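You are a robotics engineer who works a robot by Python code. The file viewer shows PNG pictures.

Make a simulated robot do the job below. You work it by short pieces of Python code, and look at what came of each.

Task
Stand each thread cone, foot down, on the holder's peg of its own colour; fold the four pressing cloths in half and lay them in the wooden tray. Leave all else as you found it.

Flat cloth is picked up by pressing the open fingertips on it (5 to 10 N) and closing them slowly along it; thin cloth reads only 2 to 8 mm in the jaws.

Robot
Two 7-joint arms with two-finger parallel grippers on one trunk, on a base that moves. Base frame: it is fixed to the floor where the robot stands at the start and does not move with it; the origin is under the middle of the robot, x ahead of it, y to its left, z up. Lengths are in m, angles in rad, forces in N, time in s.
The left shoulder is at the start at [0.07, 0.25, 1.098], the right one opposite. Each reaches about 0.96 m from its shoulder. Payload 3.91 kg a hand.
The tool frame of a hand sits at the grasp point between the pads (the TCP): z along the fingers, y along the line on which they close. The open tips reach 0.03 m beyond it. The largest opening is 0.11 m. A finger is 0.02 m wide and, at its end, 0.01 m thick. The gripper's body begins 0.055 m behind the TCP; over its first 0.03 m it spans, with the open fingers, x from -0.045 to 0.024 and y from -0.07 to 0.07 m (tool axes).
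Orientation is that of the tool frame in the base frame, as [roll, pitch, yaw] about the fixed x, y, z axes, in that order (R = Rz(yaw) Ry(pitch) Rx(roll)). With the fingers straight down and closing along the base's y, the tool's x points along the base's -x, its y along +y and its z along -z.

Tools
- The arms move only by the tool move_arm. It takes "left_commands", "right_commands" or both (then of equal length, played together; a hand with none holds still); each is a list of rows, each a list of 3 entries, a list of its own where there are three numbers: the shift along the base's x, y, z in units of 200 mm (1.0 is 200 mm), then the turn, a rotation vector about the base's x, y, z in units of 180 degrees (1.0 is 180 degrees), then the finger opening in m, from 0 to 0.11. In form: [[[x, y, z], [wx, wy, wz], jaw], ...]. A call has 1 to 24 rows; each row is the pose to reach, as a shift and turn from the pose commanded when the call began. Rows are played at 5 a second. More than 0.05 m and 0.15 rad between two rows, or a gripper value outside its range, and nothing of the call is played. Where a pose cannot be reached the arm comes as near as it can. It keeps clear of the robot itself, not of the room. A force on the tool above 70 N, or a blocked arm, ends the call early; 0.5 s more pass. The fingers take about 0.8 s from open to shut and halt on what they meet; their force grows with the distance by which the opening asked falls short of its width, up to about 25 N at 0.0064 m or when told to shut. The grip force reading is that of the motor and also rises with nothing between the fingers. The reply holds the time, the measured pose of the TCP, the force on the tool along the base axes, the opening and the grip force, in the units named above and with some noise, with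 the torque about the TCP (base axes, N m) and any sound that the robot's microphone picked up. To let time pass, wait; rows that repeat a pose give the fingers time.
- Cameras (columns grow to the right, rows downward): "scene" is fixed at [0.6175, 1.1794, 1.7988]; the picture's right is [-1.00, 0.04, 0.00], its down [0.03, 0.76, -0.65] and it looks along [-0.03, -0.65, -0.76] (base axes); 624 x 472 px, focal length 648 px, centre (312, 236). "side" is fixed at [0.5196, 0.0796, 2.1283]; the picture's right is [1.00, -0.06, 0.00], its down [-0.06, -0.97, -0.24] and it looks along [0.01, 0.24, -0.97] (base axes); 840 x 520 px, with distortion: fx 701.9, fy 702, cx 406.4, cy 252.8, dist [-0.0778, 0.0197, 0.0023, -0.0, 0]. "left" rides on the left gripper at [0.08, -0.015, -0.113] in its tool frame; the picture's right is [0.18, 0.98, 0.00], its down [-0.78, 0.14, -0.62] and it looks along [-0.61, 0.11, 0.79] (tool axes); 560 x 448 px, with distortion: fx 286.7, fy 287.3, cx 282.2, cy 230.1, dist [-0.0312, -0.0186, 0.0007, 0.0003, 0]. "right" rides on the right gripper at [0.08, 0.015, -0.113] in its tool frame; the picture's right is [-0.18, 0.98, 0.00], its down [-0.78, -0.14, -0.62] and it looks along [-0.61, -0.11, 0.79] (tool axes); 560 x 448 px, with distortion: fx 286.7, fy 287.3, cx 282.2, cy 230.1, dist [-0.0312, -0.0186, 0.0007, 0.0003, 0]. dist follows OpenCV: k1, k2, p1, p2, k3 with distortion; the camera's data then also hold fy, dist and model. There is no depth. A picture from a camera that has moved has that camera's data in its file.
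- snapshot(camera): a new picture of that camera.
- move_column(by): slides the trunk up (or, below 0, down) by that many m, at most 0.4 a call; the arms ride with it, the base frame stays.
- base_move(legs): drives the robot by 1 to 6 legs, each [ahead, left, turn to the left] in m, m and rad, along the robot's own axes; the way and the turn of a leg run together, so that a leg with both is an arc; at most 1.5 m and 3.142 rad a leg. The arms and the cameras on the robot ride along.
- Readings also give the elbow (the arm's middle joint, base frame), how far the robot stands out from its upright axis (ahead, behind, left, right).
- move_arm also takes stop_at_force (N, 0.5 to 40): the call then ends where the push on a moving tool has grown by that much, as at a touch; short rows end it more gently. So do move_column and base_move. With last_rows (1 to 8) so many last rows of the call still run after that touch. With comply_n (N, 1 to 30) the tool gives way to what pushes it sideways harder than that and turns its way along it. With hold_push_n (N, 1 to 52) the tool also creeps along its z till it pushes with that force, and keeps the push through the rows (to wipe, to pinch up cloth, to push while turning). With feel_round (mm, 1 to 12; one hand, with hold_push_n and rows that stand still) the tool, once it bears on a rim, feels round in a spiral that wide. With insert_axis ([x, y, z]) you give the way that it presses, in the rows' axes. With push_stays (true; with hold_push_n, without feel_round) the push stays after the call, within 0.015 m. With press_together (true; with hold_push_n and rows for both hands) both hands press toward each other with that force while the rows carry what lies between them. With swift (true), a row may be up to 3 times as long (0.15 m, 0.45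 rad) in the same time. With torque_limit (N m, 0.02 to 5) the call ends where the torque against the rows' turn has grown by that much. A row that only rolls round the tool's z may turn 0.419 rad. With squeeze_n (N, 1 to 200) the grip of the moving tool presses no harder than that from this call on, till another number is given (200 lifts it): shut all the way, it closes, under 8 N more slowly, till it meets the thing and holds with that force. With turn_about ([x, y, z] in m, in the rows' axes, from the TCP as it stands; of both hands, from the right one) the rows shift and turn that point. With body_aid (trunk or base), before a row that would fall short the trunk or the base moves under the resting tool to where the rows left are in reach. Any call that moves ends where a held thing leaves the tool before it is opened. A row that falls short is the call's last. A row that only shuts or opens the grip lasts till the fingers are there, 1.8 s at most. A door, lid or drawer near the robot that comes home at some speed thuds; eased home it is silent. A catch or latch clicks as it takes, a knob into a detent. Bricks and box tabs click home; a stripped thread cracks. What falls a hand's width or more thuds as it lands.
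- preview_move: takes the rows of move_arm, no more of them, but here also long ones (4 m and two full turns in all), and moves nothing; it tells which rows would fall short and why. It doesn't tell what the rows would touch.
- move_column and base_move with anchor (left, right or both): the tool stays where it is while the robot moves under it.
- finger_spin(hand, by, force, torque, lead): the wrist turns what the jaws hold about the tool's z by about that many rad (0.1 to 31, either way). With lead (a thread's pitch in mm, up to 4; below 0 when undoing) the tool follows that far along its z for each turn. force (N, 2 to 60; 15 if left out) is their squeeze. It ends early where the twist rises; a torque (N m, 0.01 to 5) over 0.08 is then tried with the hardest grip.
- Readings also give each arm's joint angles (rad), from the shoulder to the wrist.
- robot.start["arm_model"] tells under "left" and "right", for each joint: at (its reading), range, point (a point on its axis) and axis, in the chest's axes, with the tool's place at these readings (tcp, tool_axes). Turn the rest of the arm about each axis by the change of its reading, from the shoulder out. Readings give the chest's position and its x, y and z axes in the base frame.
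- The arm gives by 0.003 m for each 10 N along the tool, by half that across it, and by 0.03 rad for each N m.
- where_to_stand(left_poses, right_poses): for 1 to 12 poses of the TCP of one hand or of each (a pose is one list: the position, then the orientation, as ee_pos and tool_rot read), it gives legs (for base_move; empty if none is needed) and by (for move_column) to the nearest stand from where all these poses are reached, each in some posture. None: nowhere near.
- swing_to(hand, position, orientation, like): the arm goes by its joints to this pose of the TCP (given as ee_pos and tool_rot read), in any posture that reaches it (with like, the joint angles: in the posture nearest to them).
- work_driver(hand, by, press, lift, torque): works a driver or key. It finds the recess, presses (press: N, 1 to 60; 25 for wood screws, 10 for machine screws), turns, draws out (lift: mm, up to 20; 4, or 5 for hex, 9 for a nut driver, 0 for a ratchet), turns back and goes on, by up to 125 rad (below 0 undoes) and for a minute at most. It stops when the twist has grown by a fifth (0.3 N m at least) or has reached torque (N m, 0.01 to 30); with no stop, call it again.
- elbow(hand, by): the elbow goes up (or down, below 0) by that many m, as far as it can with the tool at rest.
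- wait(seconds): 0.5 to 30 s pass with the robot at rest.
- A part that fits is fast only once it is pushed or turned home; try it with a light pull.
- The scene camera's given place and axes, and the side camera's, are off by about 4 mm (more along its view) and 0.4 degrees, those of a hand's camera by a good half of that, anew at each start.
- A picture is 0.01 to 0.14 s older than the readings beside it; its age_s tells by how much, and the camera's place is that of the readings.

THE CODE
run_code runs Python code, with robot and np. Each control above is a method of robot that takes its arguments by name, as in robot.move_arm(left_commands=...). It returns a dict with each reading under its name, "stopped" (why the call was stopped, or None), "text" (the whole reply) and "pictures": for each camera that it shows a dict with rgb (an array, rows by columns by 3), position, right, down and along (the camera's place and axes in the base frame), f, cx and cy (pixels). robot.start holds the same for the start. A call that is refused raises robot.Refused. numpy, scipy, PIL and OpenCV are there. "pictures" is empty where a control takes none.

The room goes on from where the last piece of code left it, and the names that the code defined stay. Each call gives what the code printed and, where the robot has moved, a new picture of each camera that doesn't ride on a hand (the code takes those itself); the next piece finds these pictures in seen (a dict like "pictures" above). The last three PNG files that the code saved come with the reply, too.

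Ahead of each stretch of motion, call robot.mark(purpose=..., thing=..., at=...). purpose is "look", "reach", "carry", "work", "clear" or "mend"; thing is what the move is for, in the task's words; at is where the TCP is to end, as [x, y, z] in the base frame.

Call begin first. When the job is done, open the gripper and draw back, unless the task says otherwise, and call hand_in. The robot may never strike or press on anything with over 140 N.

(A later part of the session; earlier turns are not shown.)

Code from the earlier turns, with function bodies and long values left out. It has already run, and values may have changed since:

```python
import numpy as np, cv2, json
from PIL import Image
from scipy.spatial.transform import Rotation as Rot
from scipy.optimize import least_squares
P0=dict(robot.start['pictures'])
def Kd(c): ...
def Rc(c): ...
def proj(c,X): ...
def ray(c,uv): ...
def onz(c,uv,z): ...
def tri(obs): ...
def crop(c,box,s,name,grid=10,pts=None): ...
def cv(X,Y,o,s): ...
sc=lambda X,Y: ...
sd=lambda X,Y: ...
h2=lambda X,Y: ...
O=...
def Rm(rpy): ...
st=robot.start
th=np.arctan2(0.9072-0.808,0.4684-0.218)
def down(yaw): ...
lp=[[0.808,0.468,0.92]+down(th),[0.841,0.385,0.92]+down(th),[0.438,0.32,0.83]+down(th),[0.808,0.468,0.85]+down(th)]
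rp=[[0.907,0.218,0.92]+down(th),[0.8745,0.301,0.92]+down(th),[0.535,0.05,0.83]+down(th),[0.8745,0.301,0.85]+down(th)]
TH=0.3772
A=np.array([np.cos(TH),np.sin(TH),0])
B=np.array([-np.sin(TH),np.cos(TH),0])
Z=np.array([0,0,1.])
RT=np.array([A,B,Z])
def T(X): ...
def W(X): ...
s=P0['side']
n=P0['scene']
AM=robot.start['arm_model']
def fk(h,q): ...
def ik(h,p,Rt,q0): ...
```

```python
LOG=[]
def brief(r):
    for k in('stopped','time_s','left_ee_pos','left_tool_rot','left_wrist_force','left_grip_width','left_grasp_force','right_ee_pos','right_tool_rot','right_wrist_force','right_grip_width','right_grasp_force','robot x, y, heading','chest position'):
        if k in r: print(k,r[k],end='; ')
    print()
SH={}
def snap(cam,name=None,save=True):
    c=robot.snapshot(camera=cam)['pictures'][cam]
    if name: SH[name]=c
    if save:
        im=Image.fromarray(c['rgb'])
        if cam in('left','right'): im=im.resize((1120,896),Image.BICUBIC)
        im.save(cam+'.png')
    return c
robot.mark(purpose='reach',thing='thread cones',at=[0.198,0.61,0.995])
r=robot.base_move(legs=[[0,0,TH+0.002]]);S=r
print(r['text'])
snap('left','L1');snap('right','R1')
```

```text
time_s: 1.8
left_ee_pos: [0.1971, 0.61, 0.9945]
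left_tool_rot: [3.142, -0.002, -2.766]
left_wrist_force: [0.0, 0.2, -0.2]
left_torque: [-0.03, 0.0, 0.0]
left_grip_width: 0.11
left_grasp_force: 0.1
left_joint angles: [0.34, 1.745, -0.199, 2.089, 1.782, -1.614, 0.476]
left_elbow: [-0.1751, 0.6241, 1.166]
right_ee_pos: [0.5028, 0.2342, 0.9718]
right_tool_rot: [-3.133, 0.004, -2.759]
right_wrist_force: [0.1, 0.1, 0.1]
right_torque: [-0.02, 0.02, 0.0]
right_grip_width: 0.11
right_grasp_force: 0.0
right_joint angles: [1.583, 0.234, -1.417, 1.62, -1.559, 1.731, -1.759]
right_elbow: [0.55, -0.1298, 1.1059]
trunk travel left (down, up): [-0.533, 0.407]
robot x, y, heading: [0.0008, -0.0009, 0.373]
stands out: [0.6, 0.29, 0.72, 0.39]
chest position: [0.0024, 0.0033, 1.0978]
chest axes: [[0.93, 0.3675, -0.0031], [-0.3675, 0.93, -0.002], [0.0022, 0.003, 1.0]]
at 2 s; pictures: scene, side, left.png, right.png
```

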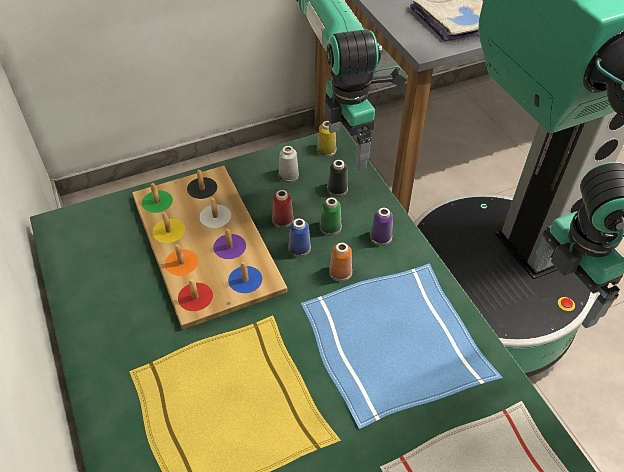

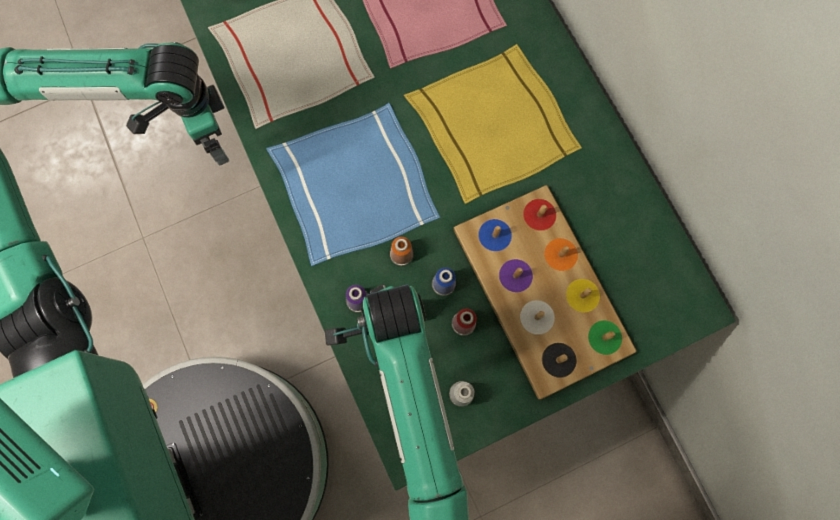

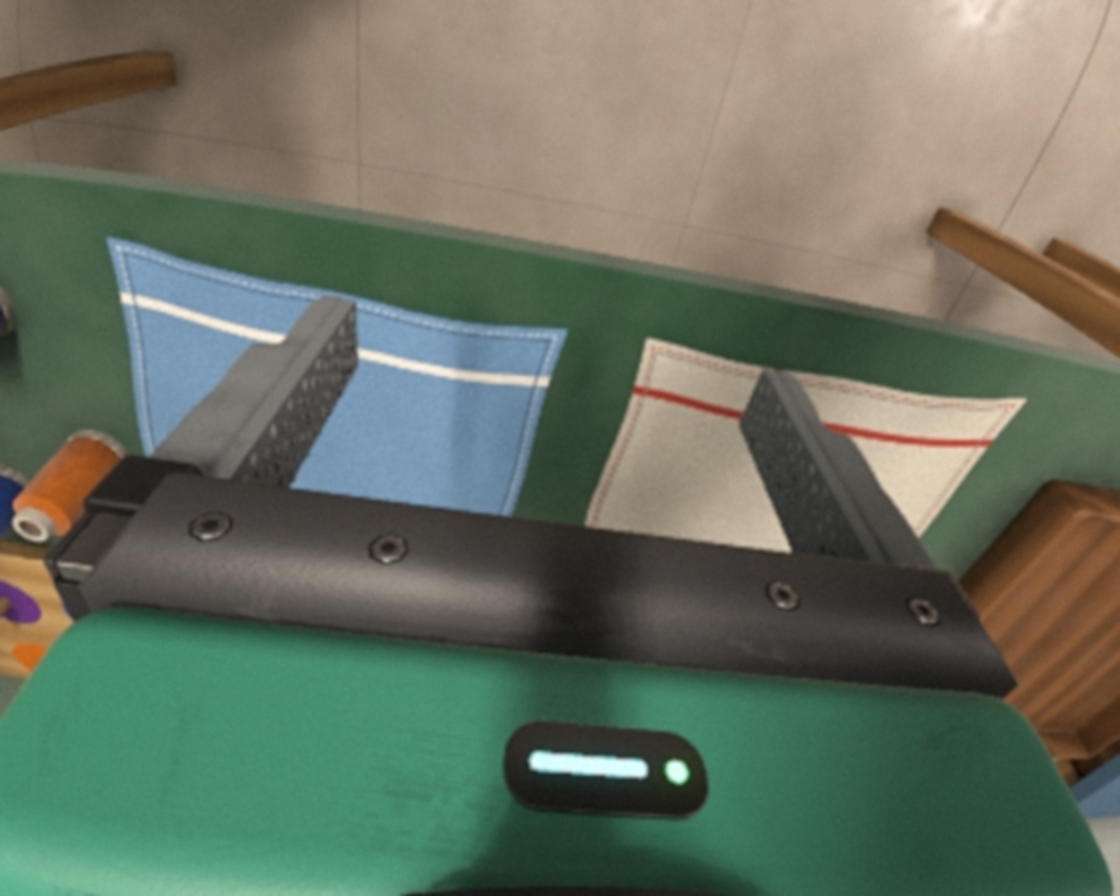

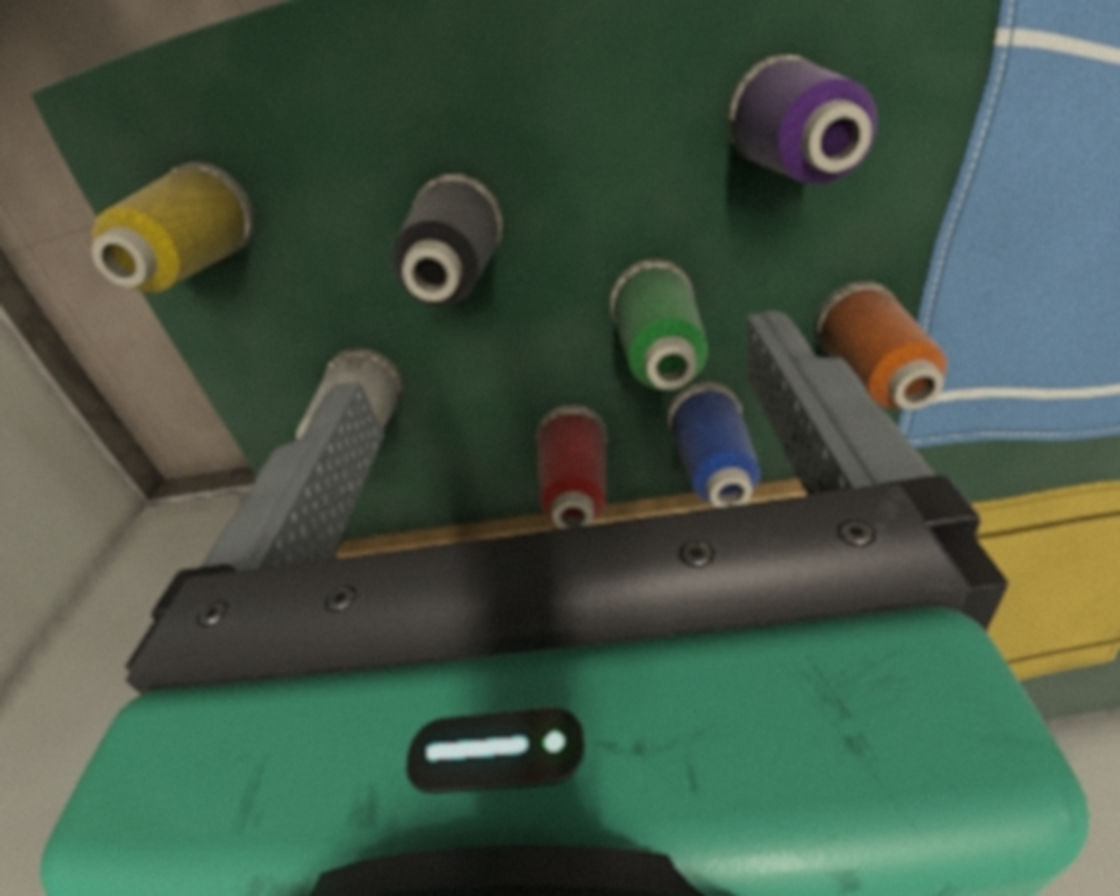

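```python
c=SH['L1']
print('legs',T(onz(c,[h2(175,55),h2(175,85),h2(940,208),h2(928,232),h2(1052,240),h2(1043,255)],0)))
print('tray',T(onz(c,[h2(1050,482),h2(1120,490),h2(962,575),h2(1055,760)],0.785)),T(onz(c,[h2(1050,482),h2(1085,505),h2(1055,760),h2(1120,735)],0.82)))
print('white',T(onz(c,[h2(648,338),h2(1027,399)],0.783)))
Rd=lambda yaw:Rm([np.pi,0,np.pi+yaw])
cones={k[2:]:T(tri([(P0[c],uv) for c,uv in o.items()])[0]) for k,o in O.items() if k[:2]=='c_'}
discs={k[2:]:T(tri([(P0[c],uv) for c,uv in o.items()])[0]) for k,o in O.items() if k[:2]=='d_'}
for k in cones: print(k,cones[k],discs[k])
for (ba,bb,hz) in[(0.17,0.05,1.1),(0.17,0.05,1.2),(0.2,0.1,1.2),(0.2,0.1,1.25)]:
  print(ba,bb,hz)
  for h in('left','right'):
    q0=np.array(AM[h]['at']);out=[]
    for k in cones:
        e=[]
        for p in([*cones[k][:2],0.83],[*cones[k][:2],0.93],[*discs[k][:2],0.93],[*discs[k][:2],0.85]):
            q,er=ik(h,np.array(p)-[ba,bb,hz],Rd(0),q0);e.append((round(er*1000),round(q[3],1)))
        out.append((k,e))
    print(h);[print('  ',o[0],[(int(a),float(b)) for a,b in o[1]]) for o in out]
```

```text
legs [[ 0.4605 -0.1492  0.    ]
 [ 0.5065 -0.1562  0.    ]
 [ 0.4675  1.2115  0.    ]
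 [ 0.5126  1.2122  0.    ]
 [ 0.4719  1.4689  0.    ]
 [ 0.5026  1.4692  0.    ]]
tray [[0.5304 0.8897 0.785 ]
 [0.527  0.9566 0.785 ]
 [0.638  0.8832 0.785 ]
 [0.9543 1.2499 0.785 ]] [[0.5085 0.8453 0.82  ]
 [0.5226 0.8876 0.82  ]
 [0.8865 1.1664 0.82  ]
 [0.8277 1.2147 0.82  ]]
white [[0.4738 0.5567 0.783 ]
 [0.469  0.8237 0.783 ]]
yellow [ 0.5162 -0.1507  0.8569] [ 0.9239 -0.0421  0.7998]
white [ 0.6313 -0.1085  0.8602] [ 0.8242 -0.0417  0.8003]
black [ 0.5475 -0.0259  0.8557] [ 0.8244 -0.1318  0.8005]
red [0.6913 0.0088 0.8538] [0.9237 0.1379 0.8005]
green [0.6078 0.068  0.8538] [ 0.9237 -0.1314  0.8009]
blue [0.6926 0.0955 0.8588] [0.8243 0.1379 0.8011]
purple [0.525  0.1364 0.8547] [0.8241 0.0482 0.801 ]
orange [0.6409 0.1834 0.8535] [0.9239 0.0482 0.8008]
0.17 0.05 1.1
left
   yellow [(0, 1.7), (244, 2.4), (253, 1.8), (277, 1.8)]
   white [(0, 1.6), (215, 2.2), (211, 1.9), (235, 2.0)]
   black [(0, 2.0), (144, 2.3), (278, 2.0), (302, 2.0)]
   red [(0, 1.7), (134, 2.1), (142, 1.6), (166, 1.7)]
   green [(0, 2.0), (77, 2.2), (317, 1.9), (340, 1.9)]
   blue [(0, 1.8), (72, 2.0), (92, 1.8), (116, 1.8)]
   purple [(0, 2.3), (0, 2.4), (148, 1.9), (172, 1.9)]
   orange [(0, 2.1), (1, 2.1), (194, 1.7), (218, 1.8)]
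right
   yellow [(0, 2.5), (7, 2.5), (0, 0.9), (0, 0.9)]
   white [(0, 2.1), (0, 2.1), (0, 1.4), (0, 1.4)]
   black [(0, 2.3), (0, 2.3), (0, 1.5), (0, 1.5)]
   red [(0, 1.8), (0, 1.8), (0, 0.3), (0, 0.3)]
   green [(0, 1.9), (0, 2.0), (0, 1.0), (0, 1.0)]
   blue [(0, 1.7), (0, 1.7), (0, 1.1), (0, 1.1)]
   purple [(0, 2.0), (0, 2.0), (0, 1.3), (0, 1.3)]
   orange [(0, 1.6), (0, 1.6), (0, 0.7), (0, 0.7)]
0.17 0.05 1.2
left
   yellow [(0, 1.6), (0, 1.7), (284, 1.8), (10, 0.2)]
   white [(0, 1.5), (0, 1.6), (242, 2.0), (0, 1.0)]
   black [(0, 1.9), (0, 2.0), (309, 2.0), (0, 0.6)]
   red [(0, 1.6), (0, 1.7), (173, 1.7), (0, 0.8)]
   green [(0, 1.9), (0, 2.0), (346, 1.9), (47, 0.4)]
   blue [(0, 1.7), (0, 1.8), (0, 1.4), (0, 1.3)]
   purple [(0, 2.2), (0, 2.3), (180, 1.9), (0, 1.2)]
   orange [(0, 2.0), (0, 2.1), (225, 1.8), (0, 0.6)]
right
   yellow [(0, 2.3), (0, 2.5), (0, 0.9), (0, 0.8)]
   white [(0, 2.0), (0, 2.1), (0, 1.4), (0, 1.3)]
   black [(0, 2.2), (0, 2.3), (0, 1.5), (0, 1.4)]
   red [(0, 1.7), (0, 1.8), (1, 0.2), (10, 0.2)]
   green [(0, 1.9), (0, 1.9), (0, 1.0), (0, 0.9)]
   blue [(0, 1.6), (0, 1.7), (0, 1.1), (0, 1.0)]
   purple [(0, 1.9), (0, 2.0), (0, 1.3), (0, 1.2)]
   orange [(0, 1.5), (0, 1.6), (0, 0.7), (0, 0.6)]
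0.2 0.1 1.2
left
   yellow [(0, 1.5), (0, 1.6), (305, 1.9), (12, 0.4)]
   white [(0, 1.4), (0, 1.5), (269, 2.0), (0, 1.0)]
   black [(0, 1.8), (0, 1.9), (338, 2.1), (12, 0.7)]
   red [(0, 1.6), (0, 1.7), (186, 1.8), (0, 0.9)]
   green [(0, 1.9), (0, 2.0), (371, 2.0), (56, 0.5)]
   blue [(0, 1.7), (0, 1.8), (0, 1.5), (0, 1.4)]
   purple [(0, 2.2), (0, 2.3), (203, 2.0), (0, 1.2)]
   orange [(0, 2.0), (0, 2.1), (243, 1.9), (0, 0.7)]
right
   yellow [(0, 2.4), (24, 2.5), (0, 1.1), (0, 1.1)]
   white [(0, 2.1), (0, 2.2), (0, 1.6), (0, 1.5)]
   black [(0, 2.3), (0, 2.4), (0, 1.6), (0, 1.5)]
   red [(0, 1.9), (0, 2.0), (0, 0.8), (0, 0.7)]
   green [(0, 2.0), (0, 2.1), (0, 1.2), (0, 1.1)]
   blue [(0, 1.8), (0, 1.8), (0, 1.3), (0, 1.2)]
   purple [(0, 2.1), (0, 2.2), (0, 1.5), (0, 1.4)]
   orange [(0, 1.7), (0, 1.8), (0, 1.0), (0, 0.9)]
0.2 0.1 1.25
left
   yellow [(0, 1.4), (0, 1.6), (8, 0.4), (20, 0.3)]
   white [(0, 1.3), (0, 1.5), (0, 1.0), (0, 0.9)]
   black [(0, 1.8), (0, 1.9), (9, 0.7), (19, 0.7)]
   red [(0, 1.5), (0, 1.6), (0, 1.0), (0, 0.8)]
   green [(0, 1.8), (0, 2.0), (390, 2.0), (64, 0.5)]
   blue [(0, 1.7), (0, 1.8), (0, 1.4), (0, 1.3)]
   purple [(0, 2.1), (0, 2.3), (0, 1.3), (0, 1.2)]
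   orange [(0, 1.9), (0, 2.1), (0, 0.7), (0, 0.5)]
right
   yellow [(0, 2.3), (10, 2.5), (0, 1.1), (0, 1.0)]
   white [(0, 2.1), (0, 2.2), (0, 1.5), (0, 1.4)]
   black [(0, 2.2), (0, 2.4), (0, 1.6), (0, 1.5)]
   red [(0, 1.8), (0, 1.9), (0, 0.8), (0, 0.6)]
   green [(0, 1.9), (0, 2.1), (0, 1.1), (0, 1.0)]
   blue [(0, 1.7), (0, 1.8), (0, 1.3), (0, 1.2)]
   purple [(0, 2.0), (0, 2.1), (0, 1.4), (0, 1.3)]
   orange [(0, 1.6), (0, 1.8), (0, 1.0), (0, 0.8)]
at 2 s; pictures: none, as the robot has not moved
```

```python
def base_to(a,b,head=TH):
    x,y,h=S['robot x, y, heading']
    d=W([a,b,0])[:2]-np.array([x,y])
    return [float(d[0]*np.cos(h)+d[1]*np.sin(h)),float(-d[0]*np.sin(h)+d[1]*np.cos(h)),float(head-h)]
q0=np.array(AM['right']['at'])
for k in cones:
    e=[]
    for p in([*cones[k][:2],0.84],[*cones[k][:2],0.94],[*discs[k][:2],0.94],[*discs[k][:2],0.86]):
        q,er=ik('right',np.array(p)-[0.175,0.21,1.098],Rd(0),q0);e.append((int(er*1000),float(round(q[3],2)),float(round(q[5],2))))
    print(k,e)
leg=base_to(0.175,0.21);leg[2]=0.0;print(leg)
robot.mark(purpose='reach',thing='thread cones',at=list(map(float,W([0.73,0.24,0.97]))))
S=robot.base_move(legs=[leg]);print(S['text'])
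snap('left','L2');snap('right','R2');
```

```text
yellow [(0, 2.44, 1.43), (0, 2.46, 1.65), (0, 1.07, 1.66), (0, 1.06, 1.55)]
white [(0, 2.15, 1.48), (0, 2.17, 1.68), (0, 1.53, 1.69), (0, 1.53, 1.56)]
black [(0, 2.41, 1.53), (0, 2.43, 1.68), (0, 1.5, 1.68), (0, 1.5, 1.54)]
red [(0, 1.98, 1.54), (0, 1.99, 1.7), (0, 0.93, 1.65), (0, 0.92, 1.55)]
green [(0, 2.19, 1.57), (0, 2.21, 1.7), (0, 1.04, 1.66), (0, 1.03, 1.54)]
blue [(0, 1.91, 1.56), (0, 1.93, 1.7), (0, 1.42, 1.68), (0, 1.41, 1.57)]
purple [(0, 2.33, 1.62), (0, 2.35, 1.69), (0, 1.5, 1.69), (0, 1.5, 1.56)]
orange [(0, 1.96, 1.59), (0, 1.97, 1.7), (0, 1.04, 1.66), (0, 1.03, 1.55)]
[0.17369943815525696, 0.21186278874277586, 0.0]
time_s: 4.4
left_ee_pos: [0.2807, 0.8694, 0.995]
left_tool_rot: [3.14, 0.0, -2.766]
left_wrist_force: [0.0, -0.1, -0.3]
left_torque: [0.02, -0.01, 0.0]
left_grip_width: 0.11
left_grasp_force: 0.0
left_joint angles: [0.34, 1.745, -0.199, 2.091, 1.782, -1.614, 0.476]
left_elbow: [-0.091, 0.884, 1.166]
right_ee_pos: [0.5864, 0.4939, 0.9717]
right_tool_rot: [-3.135, 0.004, -2.759]
right_wrist_force: [0.0, 0.0, 0.1]
right_torque: [-0.01, -0.01, -0.01]
right_grip_width: 0.11
right_grasp_force: 0.0
right_joint angles: [1.583, 0.234, -1.417, 1.621, -1.559, 1.731, -1.759]
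right_elbow: [0.633, 0.13, 1.106]
trunk travel left (down, up): [-0.533, 0.407]
robot x, y, heading: [0.0827, 0.2616, 0.373]
stands out: [0.6, 0.29, 0.72, 0.39]
chest position: [0.086, 0.2633, 1.0979]
chest axes: [[0.9302, 0.3671, -0.003], [-0.3671, 0.9302, -0.0015], [0.0022, 0.0025, 1.0]]
at 4 s; pictures: scene, side, left.png, right.png
```

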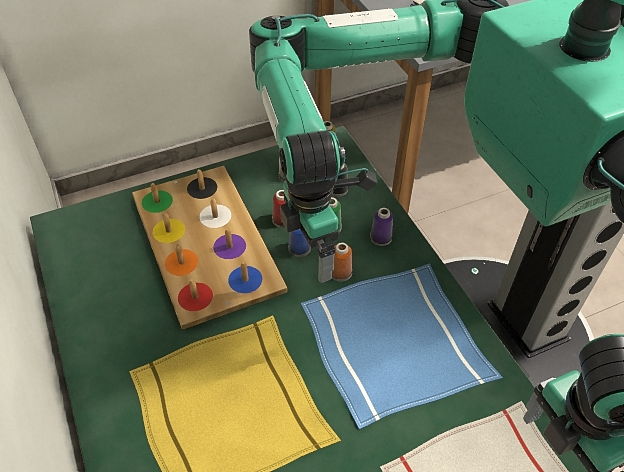

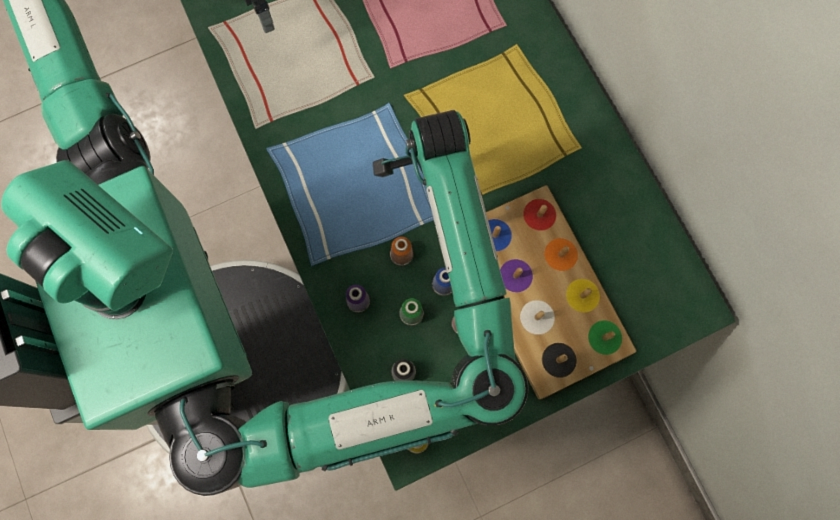

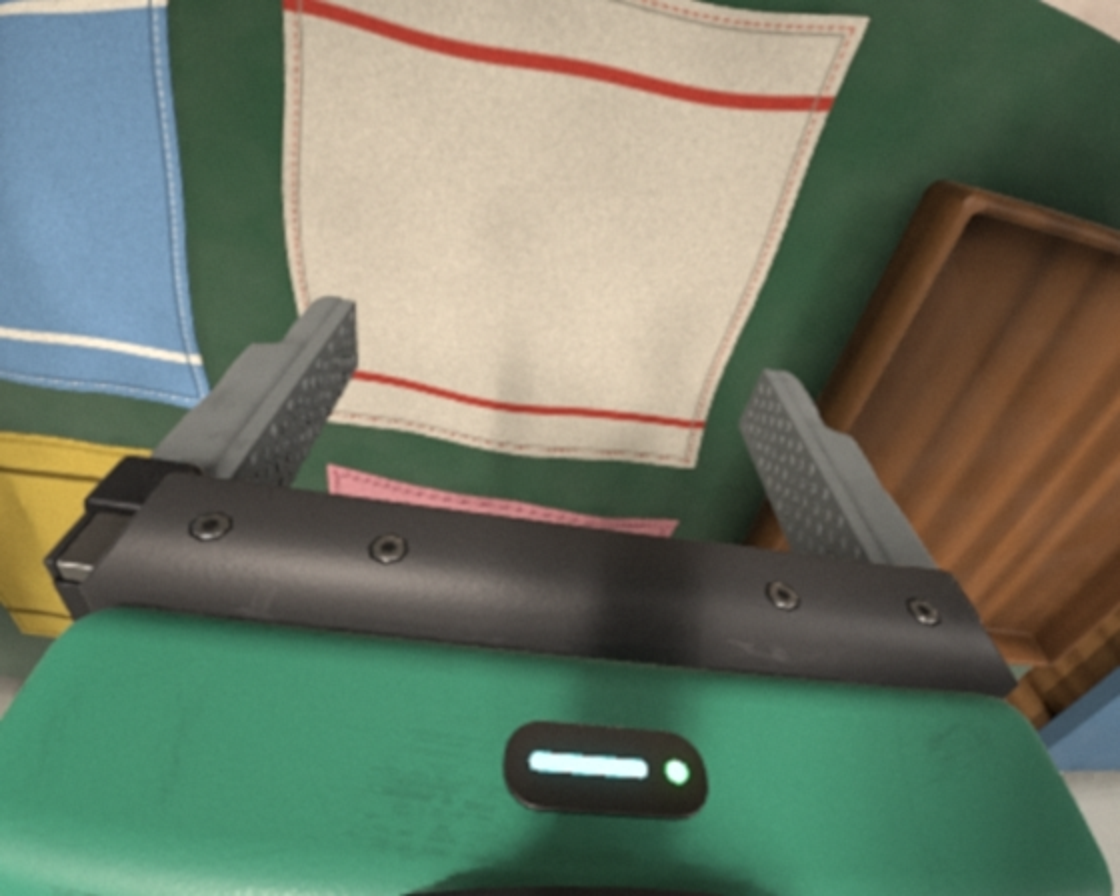

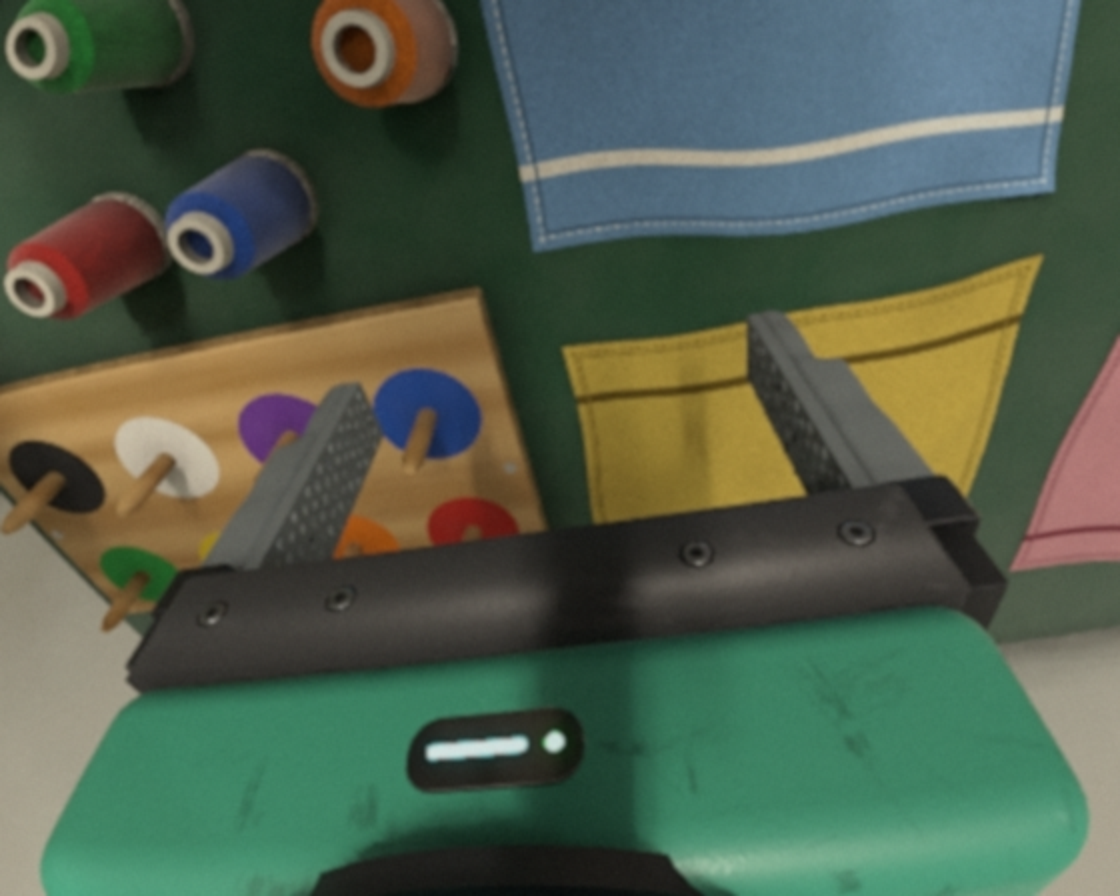

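```python
from scipy.ndimage import map_coordinates,gaussian_filter1d
from PIL import ImageDraw
SH['L0']=P0['left'];SH['R0']=P0['right'];SH['scene']=P0['scene'];SH['side']=P0['side']
def samp(c,uv):
    im=c['rgb'].astype(float)
    return np.stack([map_coordinates(im[...,i],[uv[:,1],uv[:,0]],order=1,mode='constant',cval=np.nan) for i in range(3)],-1)
def fitc(c,X0,r0,w,mode,arc=None,fixr=False,it=3,tol=0.0005):
    # circle in a level plane through X0 (base frame)
    X=np.array(X0,float);r=r0
    ang=np.linspace(0,2*np.pi,72,endpoint=False) if arc is None else np.linspace(arc[0],arc[1],48)
    for i in range(it):
        rr=np.linspace(r-w,r+w,41)
        pts=X+np.stack([np.outer(np.cos(ang),rr),np.outer(np.sin(ang),rr),np.zeros((len(ang),41))],-1)
        v=samp(c,proj(c,pts.reshape(-1,3))).reshape(len(ang),41,3)
        g=gaussian_filter1d(v,1.5,axis=1,order=1,mode='nearest')
        if mode=='up': g=g[...,2]+g[...,1]*.5+g[...,0]*.5
        elif mode=='dn': g=-(g[...,2]+g[...,1]*.5+g[...,0]*.5)
        else: g=np.linalg.norm(g,axis=-1)
        ok=~np.isnan(g).any(1);g=np.nan_to_num(g)
        j=g.argmax(1);ok&=(j>1)&(j<39)
        gm=g[np.arange(len(ang)),j];ok&=gm>0.25*np.percentile(gm,75)
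        wgt=np.clip(g-0.7*gm[:,None],0,None)*(np.abs(np.arange(41)-j[:,None])<8)
        re=(wgt*rr).sum(1)/(wgt.sum(1)+1e-9)
        E=X[:2]+np.c_[np.cos(ang),np.sin(ang)]*re[:,None];E=E[ok]
        if len(E)<8: return None
        f=lambda p:np.linalg.norm(E-p[:2],axis=1)-(r0 if fixr else p[2])
        s_=least_squares(f,[X[0],X[1],r],loss='cauchy',f_scale=tol*.6,x_scale=1e-3)
        X[:2]=s_.x[:2];r=r0 if fixr else s_.x[2]
        w=max(w*.75,0.002)
    inl=np.abs(s_.fun)<tol
    return dict(X=X,r=r,n=int(inl.sum()),E=np.c_[E,np.full(len(E),X[2])][inl])
seed={
'R0':{'c_yellow':h2(603,203),'c_black':h2(951,94),'c_red':h2(1080,357)},
'R1':{'c_yellow':h2(119,259),'c_black':h2(431,271),'c_green':h2(671,365),'c_purple':h2(839,137),'c_orange':h2(917,387),'c_blue':h2(730,492)},
'R2':{'c_green':h2(33,47),'c_orange':h2(355,48),'c_blue':h2(197,243),'c_red':h2(31,290),'d_blue':h2(428,413),'d_white':h2(167,458),'d_black':h2(57,477)},
'L0':{'c_purple':h2(167,239),'c_green':h2(149,417),'c_orange':h2(368,431)},
'L1':{'c_orange':h2(32,526)},
'scene':{k:o['scene'] for k,o in O.items() if k[:2] in('c_','d_') and 'scene' in o},
'side':{k:o['side'] for k,o in O.items() if k[:2] in('c_','d_') and 'side' in o}}
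OBS=[];dr={}
for im,d in seed.items():
    c=SH[im];dr[im]=[]
    for k,uv in d.items():
        if k[0]=='c': f=fitc(c,onz(c,uv,0.857),0.0065,0.003,'up')
        else: f=fitc(c,onz(c,uv,0.80),0.031,0.006,'any',tol=0.0008)
        u=proj(c,f['X'])[0];print(im,k,T(f['X']),round(f['r'],4),f['n'],(u-uv).round(1))
        OBS.append((im,k,u,f['r'],f['X'][2]));dr[im]+=list(proj(c,f['E']))+[u]
crop(SH['R2'],(0,0,300,320),4,'a.png',pts=dr['R2'])
crop(SH['R0'],(150,170,210,240),12,'b.png');crop(SH['R2'],(355,140,415,210),12,'c.png')
```

```text
R0 c_yellow [ 0.5144 -0.1491  0.857 ] 0.0069 72 [0.1 1.6]
R0 c_black [ 0.5442 -0.026   0.857 ] 0.0068 72 [2.2 1.4]
R0 c_red [0.6843 0.0084 0.857 ] 0.0067 70 [1.7 2.2]
R1 c_yellow [ 0.517  -0.1479  0.857 ] 0.007 72 [-0.1  1.1]
R1 c_black [ 0.547  -0.0226  0.857 ] 0.0069 72 [-0.6  2. ]
R1 c_green [0.6062 0.0711 0.857 ] 0.0068 72 [0.5 1.3]
R1 c_purple [0.5238 0.1362 0.857 ] 0.0068 72 [0.7 1. ]
R1 c_orange [0.6365 0.1839 0.857 ] 0.0067 71 [1.2 1.4]
R1 c_blue [0.6867 0.0973 0.857 ] 0.0066 60 [0.6 0.8]
R2 c_green [0.6107 0.0724 0.857 ] 0.0069 72 [-1.6  0.5]
R2 c_orange [0.6419 0.1869 0.857 ] 0.007 72 [-0.2  0.8]
R2 c_blue [0.6915 0.0985 0.857 ] 0.007 72 [-0.6  2. ]
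R2 c_red [0.6935 0.0121 0.857 ] 0.0069 72 [-0.9  1.8]
R2 d_blue [0.8206 0.1419 0.8   ] 0.0319 66 [-0.1  1.6]
R2 d_white [ 0.8232 -0.0373  0.8   ] 0.0331 65 [0.2 0.8]
R2 d_black [ 0.8246 -0.1277  0.8   ] 0.0322 64 [0.1 0.9]
L0 c_purple [0.5203 0.1375 0.857 ] 0.007 71 [-1.3  1.9]
L0 c_green [0.6031 0.0695 0.857 ] 0.0069 71 [-1.1  2.5]
L0 c_orange [0.6362 0.1849 0.857 ] 0.0069 69 [-0.1  2.3]
L1 c_orange [0.6359 0.1824 0.857 ] 0.0069 44 [-0.8  1.4]
scene c_yellow [ 0.5186 -0.1534  0.857 ] 0.0069 49 [-0.  0.]
scene c_white [ 0.631  -0.1121  0.857 ] 0.0069 48 [0.2 0.1]
scene c_black [ 0.5495 -0.0276  0.857 ] 0.0069 58 [0.2 0.2]
scene c_red [0.6934 0.0061 0.857 ] 0.007 62 [0.1 0. ]
scene c_green [0.6105 0.0669 0.857 ] 0.007 54 [-0.1 -0.1]
scene c_blue [0.6919 0.0927 0.857 ] 0.0069 59 [ 0.1 -0.4]
scene c_purple [0.5273 0.1341 0.857 ] 0.0069 62 [ 0.3 -0.4]
scene c_orange [0.6425 0.1818 0.857 ] 0.0071 59 [ 0.1 -0.3]
scene d_green [ 0.9244 -0.1323  0.8   ] 0.0325 60 [0.  0.2]
scene d_black [ 0.8251 -0.1322  0.8   ] 0.0327 62 [0.2 0.2]
scene d_yellow [ 0.9245 -0.0425  0.8   ] 0.0328 57 [-0.1 -0.1]
scene d_white [ 0.8247 -0.0424  0.8   ] 0.0329 63 [0. 0.]
scene d_orange [0.9242 0.0472 0.8   ] 0.0326 57 [ 0. -0.]
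scene d_purple [0.8247 0.0473 0.8   ] 0.0327 67 [-0.   0.1]
scene d_red [0.924  0.1372 0.8   ] 0.0327 62 [-0.1 -0.1]
scene d_blue [0.8245 0.1372 0.8   ] 0.0325 67 [0.1 0.1]
side c_white [ 0.6307 -0.1087  0.857 ] 0.0072 72 [0.4 0.3]
side c_black [ 0.5493 -0.0245  0.857 ] 0.0069 60 [0.2 0.4]
side c_red [0.6936 0.0097 0.857 ] 0.0068 71 [0.3 0.1]
side c_green [0.6107 0.0702 0.857 ] 0.0071 63 [0.1 0.1]
side c_blue [0.6928 0.096  0.857 ] 0.0071 60 [ 0.2 -0.1]
side c_purple [0.5278 0.1377 0.857 ] 0.0069 63 [0.2 0.3]
side c_orange [0.6435 0.1851 0.857 ] 0.0069 62 [0.2 0.2]
side d_green [ 0.9234 -0.1318  0.8   ] 0.0326 71 [0.3 0.3]
side d_black [ 0.8235 -0.1316  0.8   ] 0.0326 69 [0.  0.1]
side d_yellow [ 0.9237 -0.042   0.8   ] 0.0329 70 [ 0.1 -0.1]
side d_white [ 0.8239 -0.0417  0.8   ] 0.033 69 [0.2 0.1]
side d_orange [0.9236 0.0478 0.8   ] 0.0327 68 [0.2 0.3]
side d_purple [0.8239 0.0482 0.8   ] 0.0326 71 [0.2 0.2]
side d_red [0.9238 0.1377 0.8   ] 0.0326 71 [0.1 0.1]
side d_blue [0.8242 0.1379 0.8   ] 0.0325 72 [0.2 0.1]
at 4 s; pictures: a.png, b.png, c.png
```

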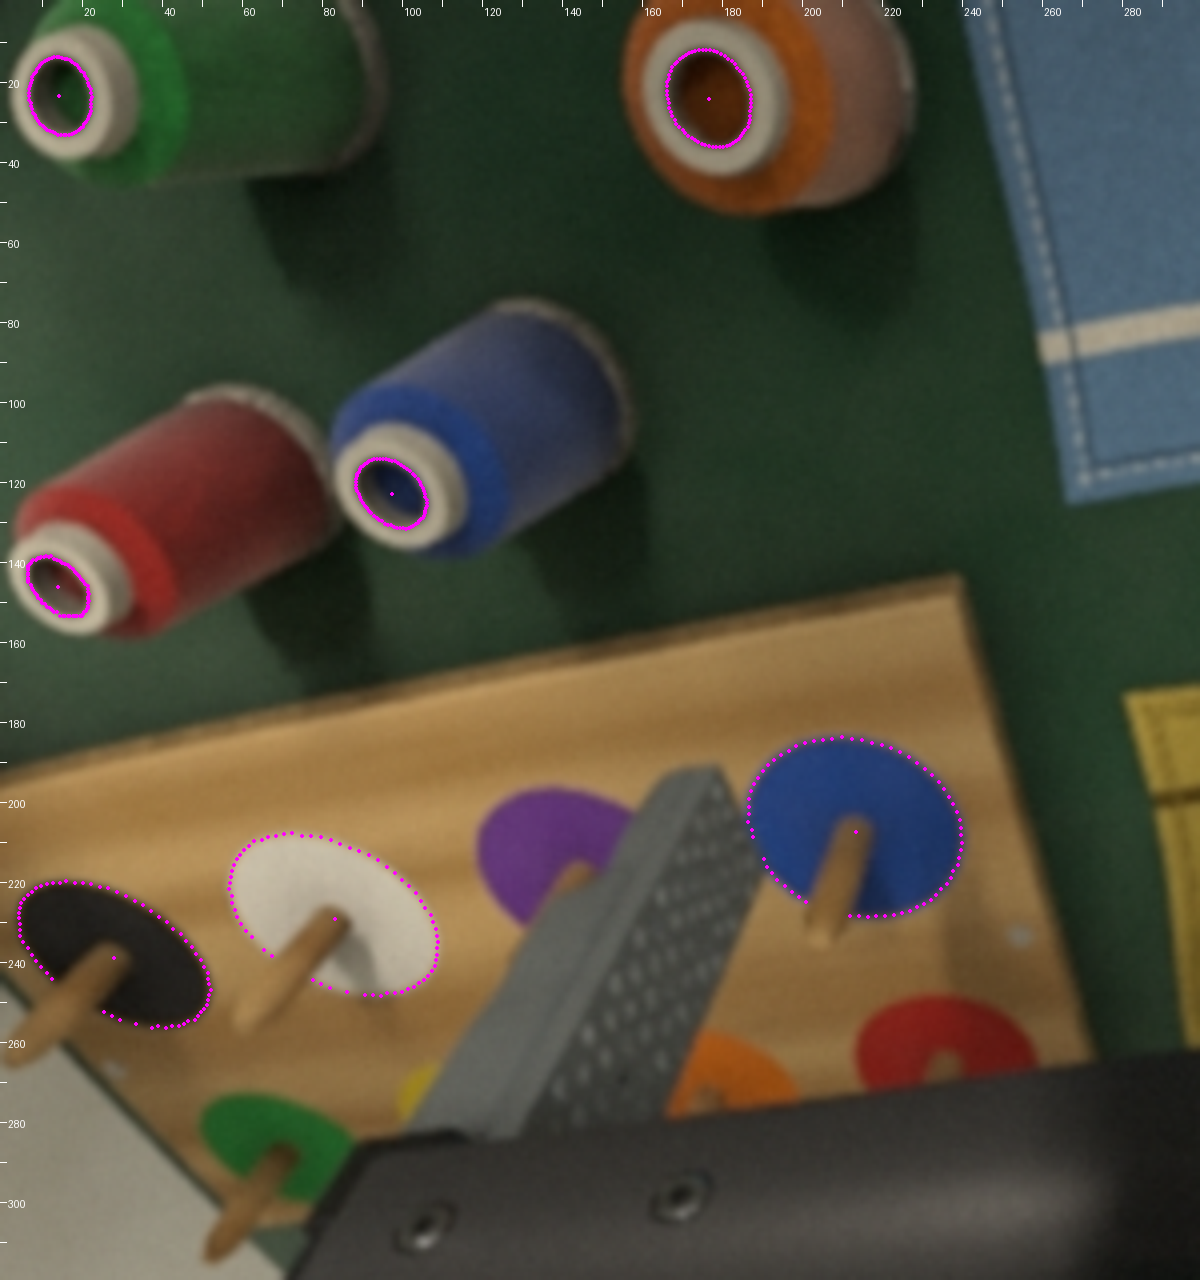

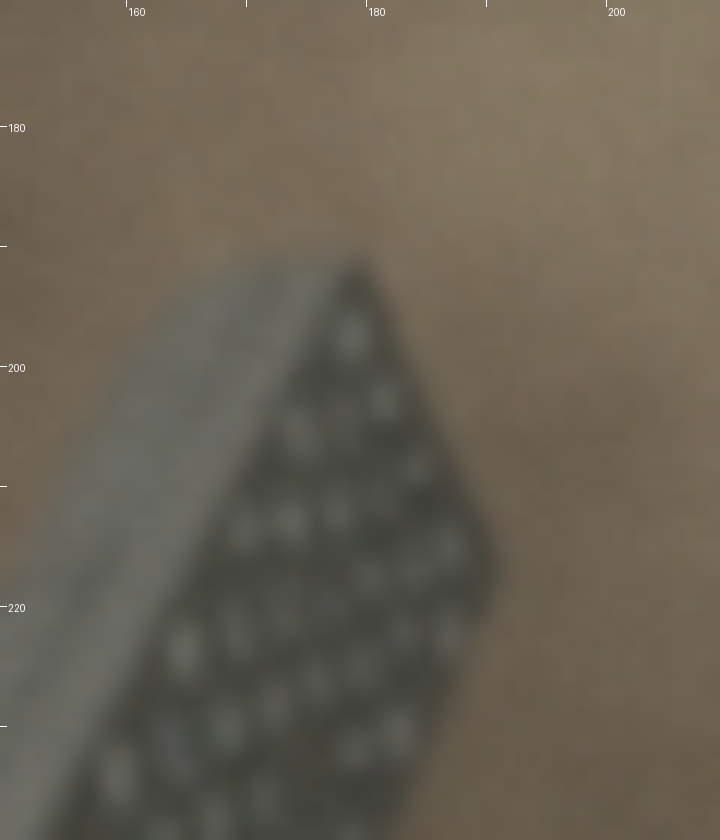

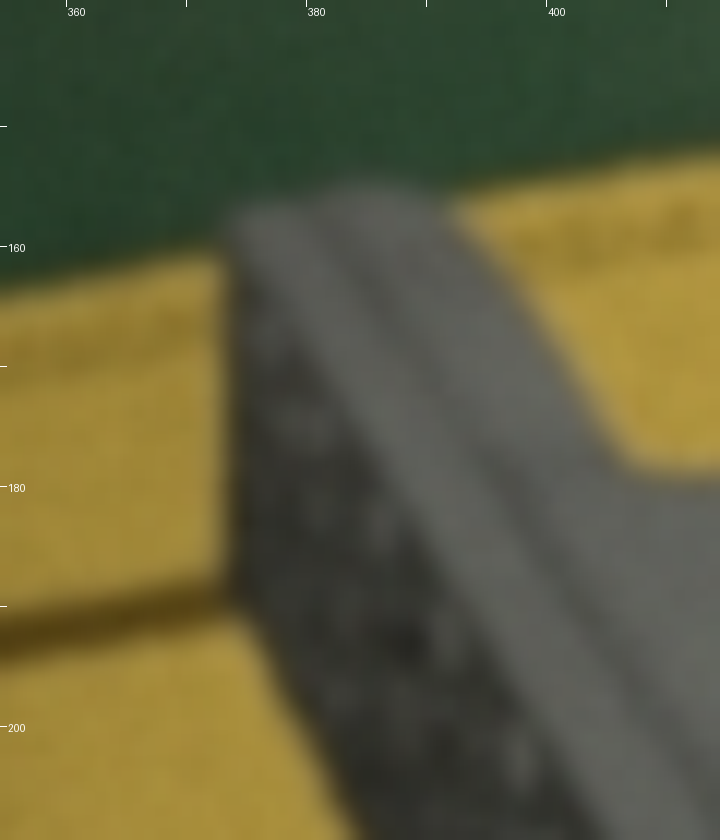

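```python
crop(SH['L1'],(145,135,205,205),10,'b.png');crop(SH['L2'],(355,170,415,240),10,'c.png')
# nominal camera-in-tool
HE0={}
for h,sg in(('left',-1),('right',1)):
    c=P0[h];Rt=Rm(robot.start[h+'_tool_rot'])
    al=np.array([-0.607,-0.110*sg,0.787]);al/=np.linalg.norm(al);ri=np.array([-0.1784*sg,0.984,0]);ri-=al*(al@ri);ri/=np.linalg.norm(ri)
    HE0[h]=(np.array([0.08,0.015*sg,-0.1134]),np.array([ri,np.cross(al,ri),al]))
def toolpose(c,h):
    Rt=Rc(c).T@HE0[h][1];return np.array(c['position'])-Rt@HE0[h][0],Rt
def mkcam(c,pos,Rcw):
    d=dict(c);d['position']=pos;d['right'],d['down'],d['along']=Rcw;return d
rv=lambda v:Rot.from_rotvec(v).as_matrix()
def handcam(c,h,he,err=np.zeros(6),pose=None):
    p,Rt=toolpose(c,h) if pose is None else pose
    p=p+err[:3];Rt=rv(err[3:])@Rt
    return mkcam(c,p+Rt@(HE0[h][0]+he[:3]),HE0[h][1]@rv(he[3:]).T@Rt.T)
def fixcam(c,e): return mkcam(c,np.array(c['position'])+e[:3],Rc(c)@rv(e[3:]).T)
GRID={'black':(0,0),'white':(0,1),'purple':(0,2),'blue':(0,3),'green':(1,0),'yellow':(1,1),'orange':(1,2),'red':(1,3)}
def discpos(bp,k):
    i,j=GRID[k];x,y=(i-.5)*0.1,(j-1.5)*0.09;t=bp[2]
    return W([bp[0]+x*np.cos(t)-y*np.sin(t),bp[1]+x*np.sin(t)+y*np.cos(t),bp[3]])
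FING={'right':[(1,-1,(179.5,190.3)),(-1,-1,(191.8,216.5)),(1,1,(373.2,157.3)),(-1,1,(373.0,188.0))],
      'left':[(1,-1,(177.5,150.3)),(-1,-1,(178.5,183)),(1,1,(381.5,184.5)),(-1,1,(369.5,211))]}
GROUP={'R0':'gR','R1':'gR','R2':'gR','L0':'gL','L1':'gL','L2':'gL'}
CN=list(GRID)
def BA(verbose=True):
    blocks={}
    def add(n,v,s): blocks[n]=(np.array(v,float),np.array(s,float)*np.ones(len(v)))
    for k in('scene','side'): add(k,np.zeros(6),[.004]*3+[.006]*3)
    for k in('left','right'): add(k,np.zeros(6),[.003]*3+[.004]*3)
    ims=sorted({o[0] for o in OBS if o[0][0] in'LR'})
    for g in('gR','gL'): add(g,np.zeros(6),[.0025]*3+[.004]*3)
    for k in ims: add(k,np.zeros(6),([.001]*2+[.0005]+[.001]*3) if k in GROUP else [.002]*3+[.003]*3)
    for k in CN: add('c_'+k,cones[k][:2],1)
    add('ztop',[.857],1);add('board',[.874,.003,0,.8],1);add('pad',[.009,.03,.055],[.001,.001,.0003])
    names=list(blocks);x0=np.concatenate([blocks[n][0] for n in names]);sg=np.concatenate([blocks[n][1] for n in names])
    def un(x):
        d={};i=0
        for n in names: m=len(blocks[n][0]);d[n]=x[i:i+m];i+=m
        return d
    def cam(d,im):
        if im in('scene','side'): return fixcam(SH[im],d[im])
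        h='left' if im[0]=='L' else 'right'
        return handcam(SH[im],h,d[h],d[im]+d['g'+im[0]])
    def f(x):
        d=un(x);r=[];cs={im:cam(d,im) for im in {o[0] for o in OBS}}
        for im,k,u,_,_ in OBS:
            X=W([*d[k],d['ztop'][0]]) if k[0]=='c' else discpos(d['board'],k[2:])
            r+=list((proj(cs[im],X)[0]-u)/0.25)
        for h in FING:
            c=handcam(P0[h],h,d[h],pose=(np.zeros(3),np.eye(3)))
            for sx,sy,u in FING[h]: r+=list((proj(c,[sx*d['pad'][0],sy*d['pad'][2],d['pad'][1]])[0]-u)/0.6)
        return np.r_[r,(x-x0)/sg]
    s_=least_squares(f,x0,x_scale=1e-3,loss='soft_l1',f_scale=2);d=un(s_.x)
    if verbose:
        print('rms px',np.sqrt(np.mean(s_.fun[:2*len(OBS)]**2))*.25,'fing',(s_.fun[2*len(OBS):2*len(OBS)+16]*.6).round(1))
        for n in names: print(n,d[n])
    return d
D=BA()
```

```text
rms px 0.05454527921139476 fing [ 0.1  0.1 -0.2  0.1  0.1  0.1  0.1 -0.3  0.   0.   0.3 -0.5 -0.  -0.2 -0.3  0.9]
scene [-0.0005  0.0046 -0.0017 -0.0001  0.0027 -0.0014]
side [-0.0006  0.0009 -0.0015 -0.0002  0.0017  0.0026]
left [-0.0043  0.0021  0.0034 -0.0014 -0.     -0.0005]
right [ 0.0007  0.0026 -0.0016 -0.0059  0.0022  0.0024]
gR [ 0.0014 -0.0028  0.0004  0.0036  0.0035 -0.0041]
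gL [-0.001   0.0005  0.0009 -0.0007  0.0002  0.0043]
L0 [-0.0003  0.0001 -0.      0.      0.0001  0.0002]
L1 [ 0.0002 -0.      0.0001 -0.0001 -0.0001  0.    ]
R0 [-0.0003 -0.0004  0.0001  0.     -0.      0.    ]
R1 [ 0.0005  0.0001 -0.0001 -0.0001  0.0001 -0.0001]
R2 [ 0.0001 -0.0001  0.      0.0002  0.0001 -0.0001]
c_black [ 0.547  -0.0225]
c_white [ 0.6284 -0.1066]
c_purple [0.5248 0.1394]
c_blue [0.6899 0.0982]
c_green [0.608  0.0722]
c_yellow [ 0.5154 -0.1483]
c_orange [0.6403 0.1874]
c_red [0.691  0.0119]
ztop [0.8549]
board [0.8717 0.0059 0.0008 0.7954]
pad [0.0094 0.0296 0.0551]
at 4 s; pictures: b.png, c.png
```

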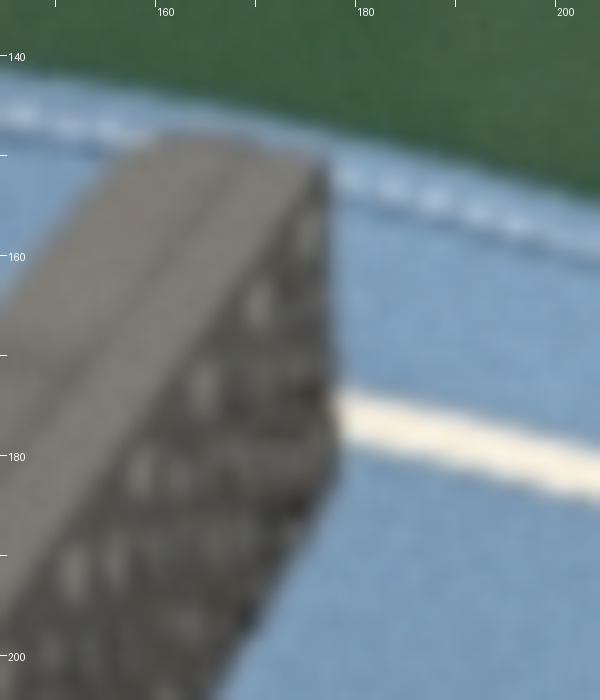

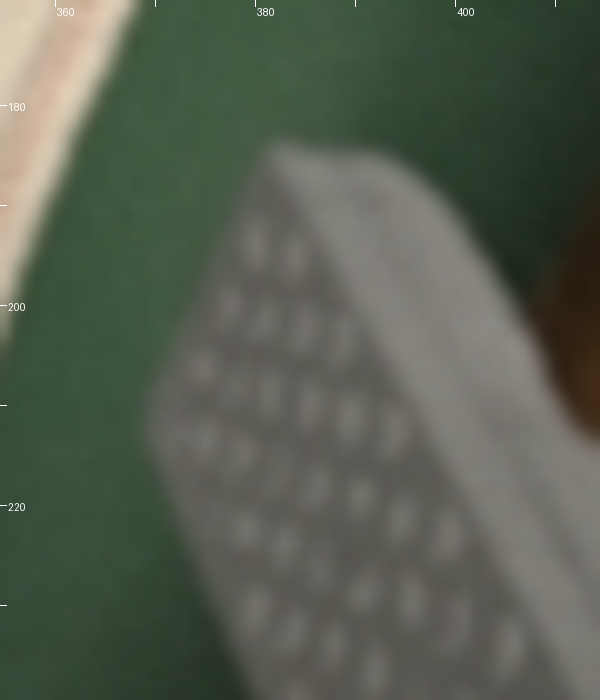

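```python
def CAM(im):
    if im in('scene','side'): return fixcam(SH[im],D[im])
    h='left' if im[0]=='L' else 'right'
    return handcam(SH[im],h,D[h],D.get(im,np.zeros(6))+D['g'+im[0]])
def circ(X,r,n=40): a=np.linspace(0,2*np.pi,n,endpoint=False);return np.array(X)+np.c_[r*np.cos(a),r*np.sin(a),0*a]
c=CAM('R2');pts=[]
for k in('blue','red','orange'):
    for z,r_ in((.855,.0115),(.848,.018),(.783,.023)): pts+=list(proj(c,circ(W([*D['c_'+k],z]),r_)))
for k in('black','white','blue','green'):
    X=discpos(D['board'],k)
    for dz in(0,.04,.05): pts+=list(proj(c,X+[0,0,dz]))
    pts+=list(proj(c,circ(X+[0,0,.02],.005,16)))
crop(SH['R2'],(0,0,250,320),4,'a.png',pts=pts)
c=CAM('R1');pts=[]
for k in('yellow','black','purple'):
    for z,r_ in((.855,.0115),(.848,.018),(.783,.023)): pts+=list(proj(c,circ(W([*D['c_'+k],z]),r_)))
crop(SH['R1'],(30,60,280,170),5,'b.png',pts=pts)
```

```text
at 4 s; pictures: a.png, b.png
```

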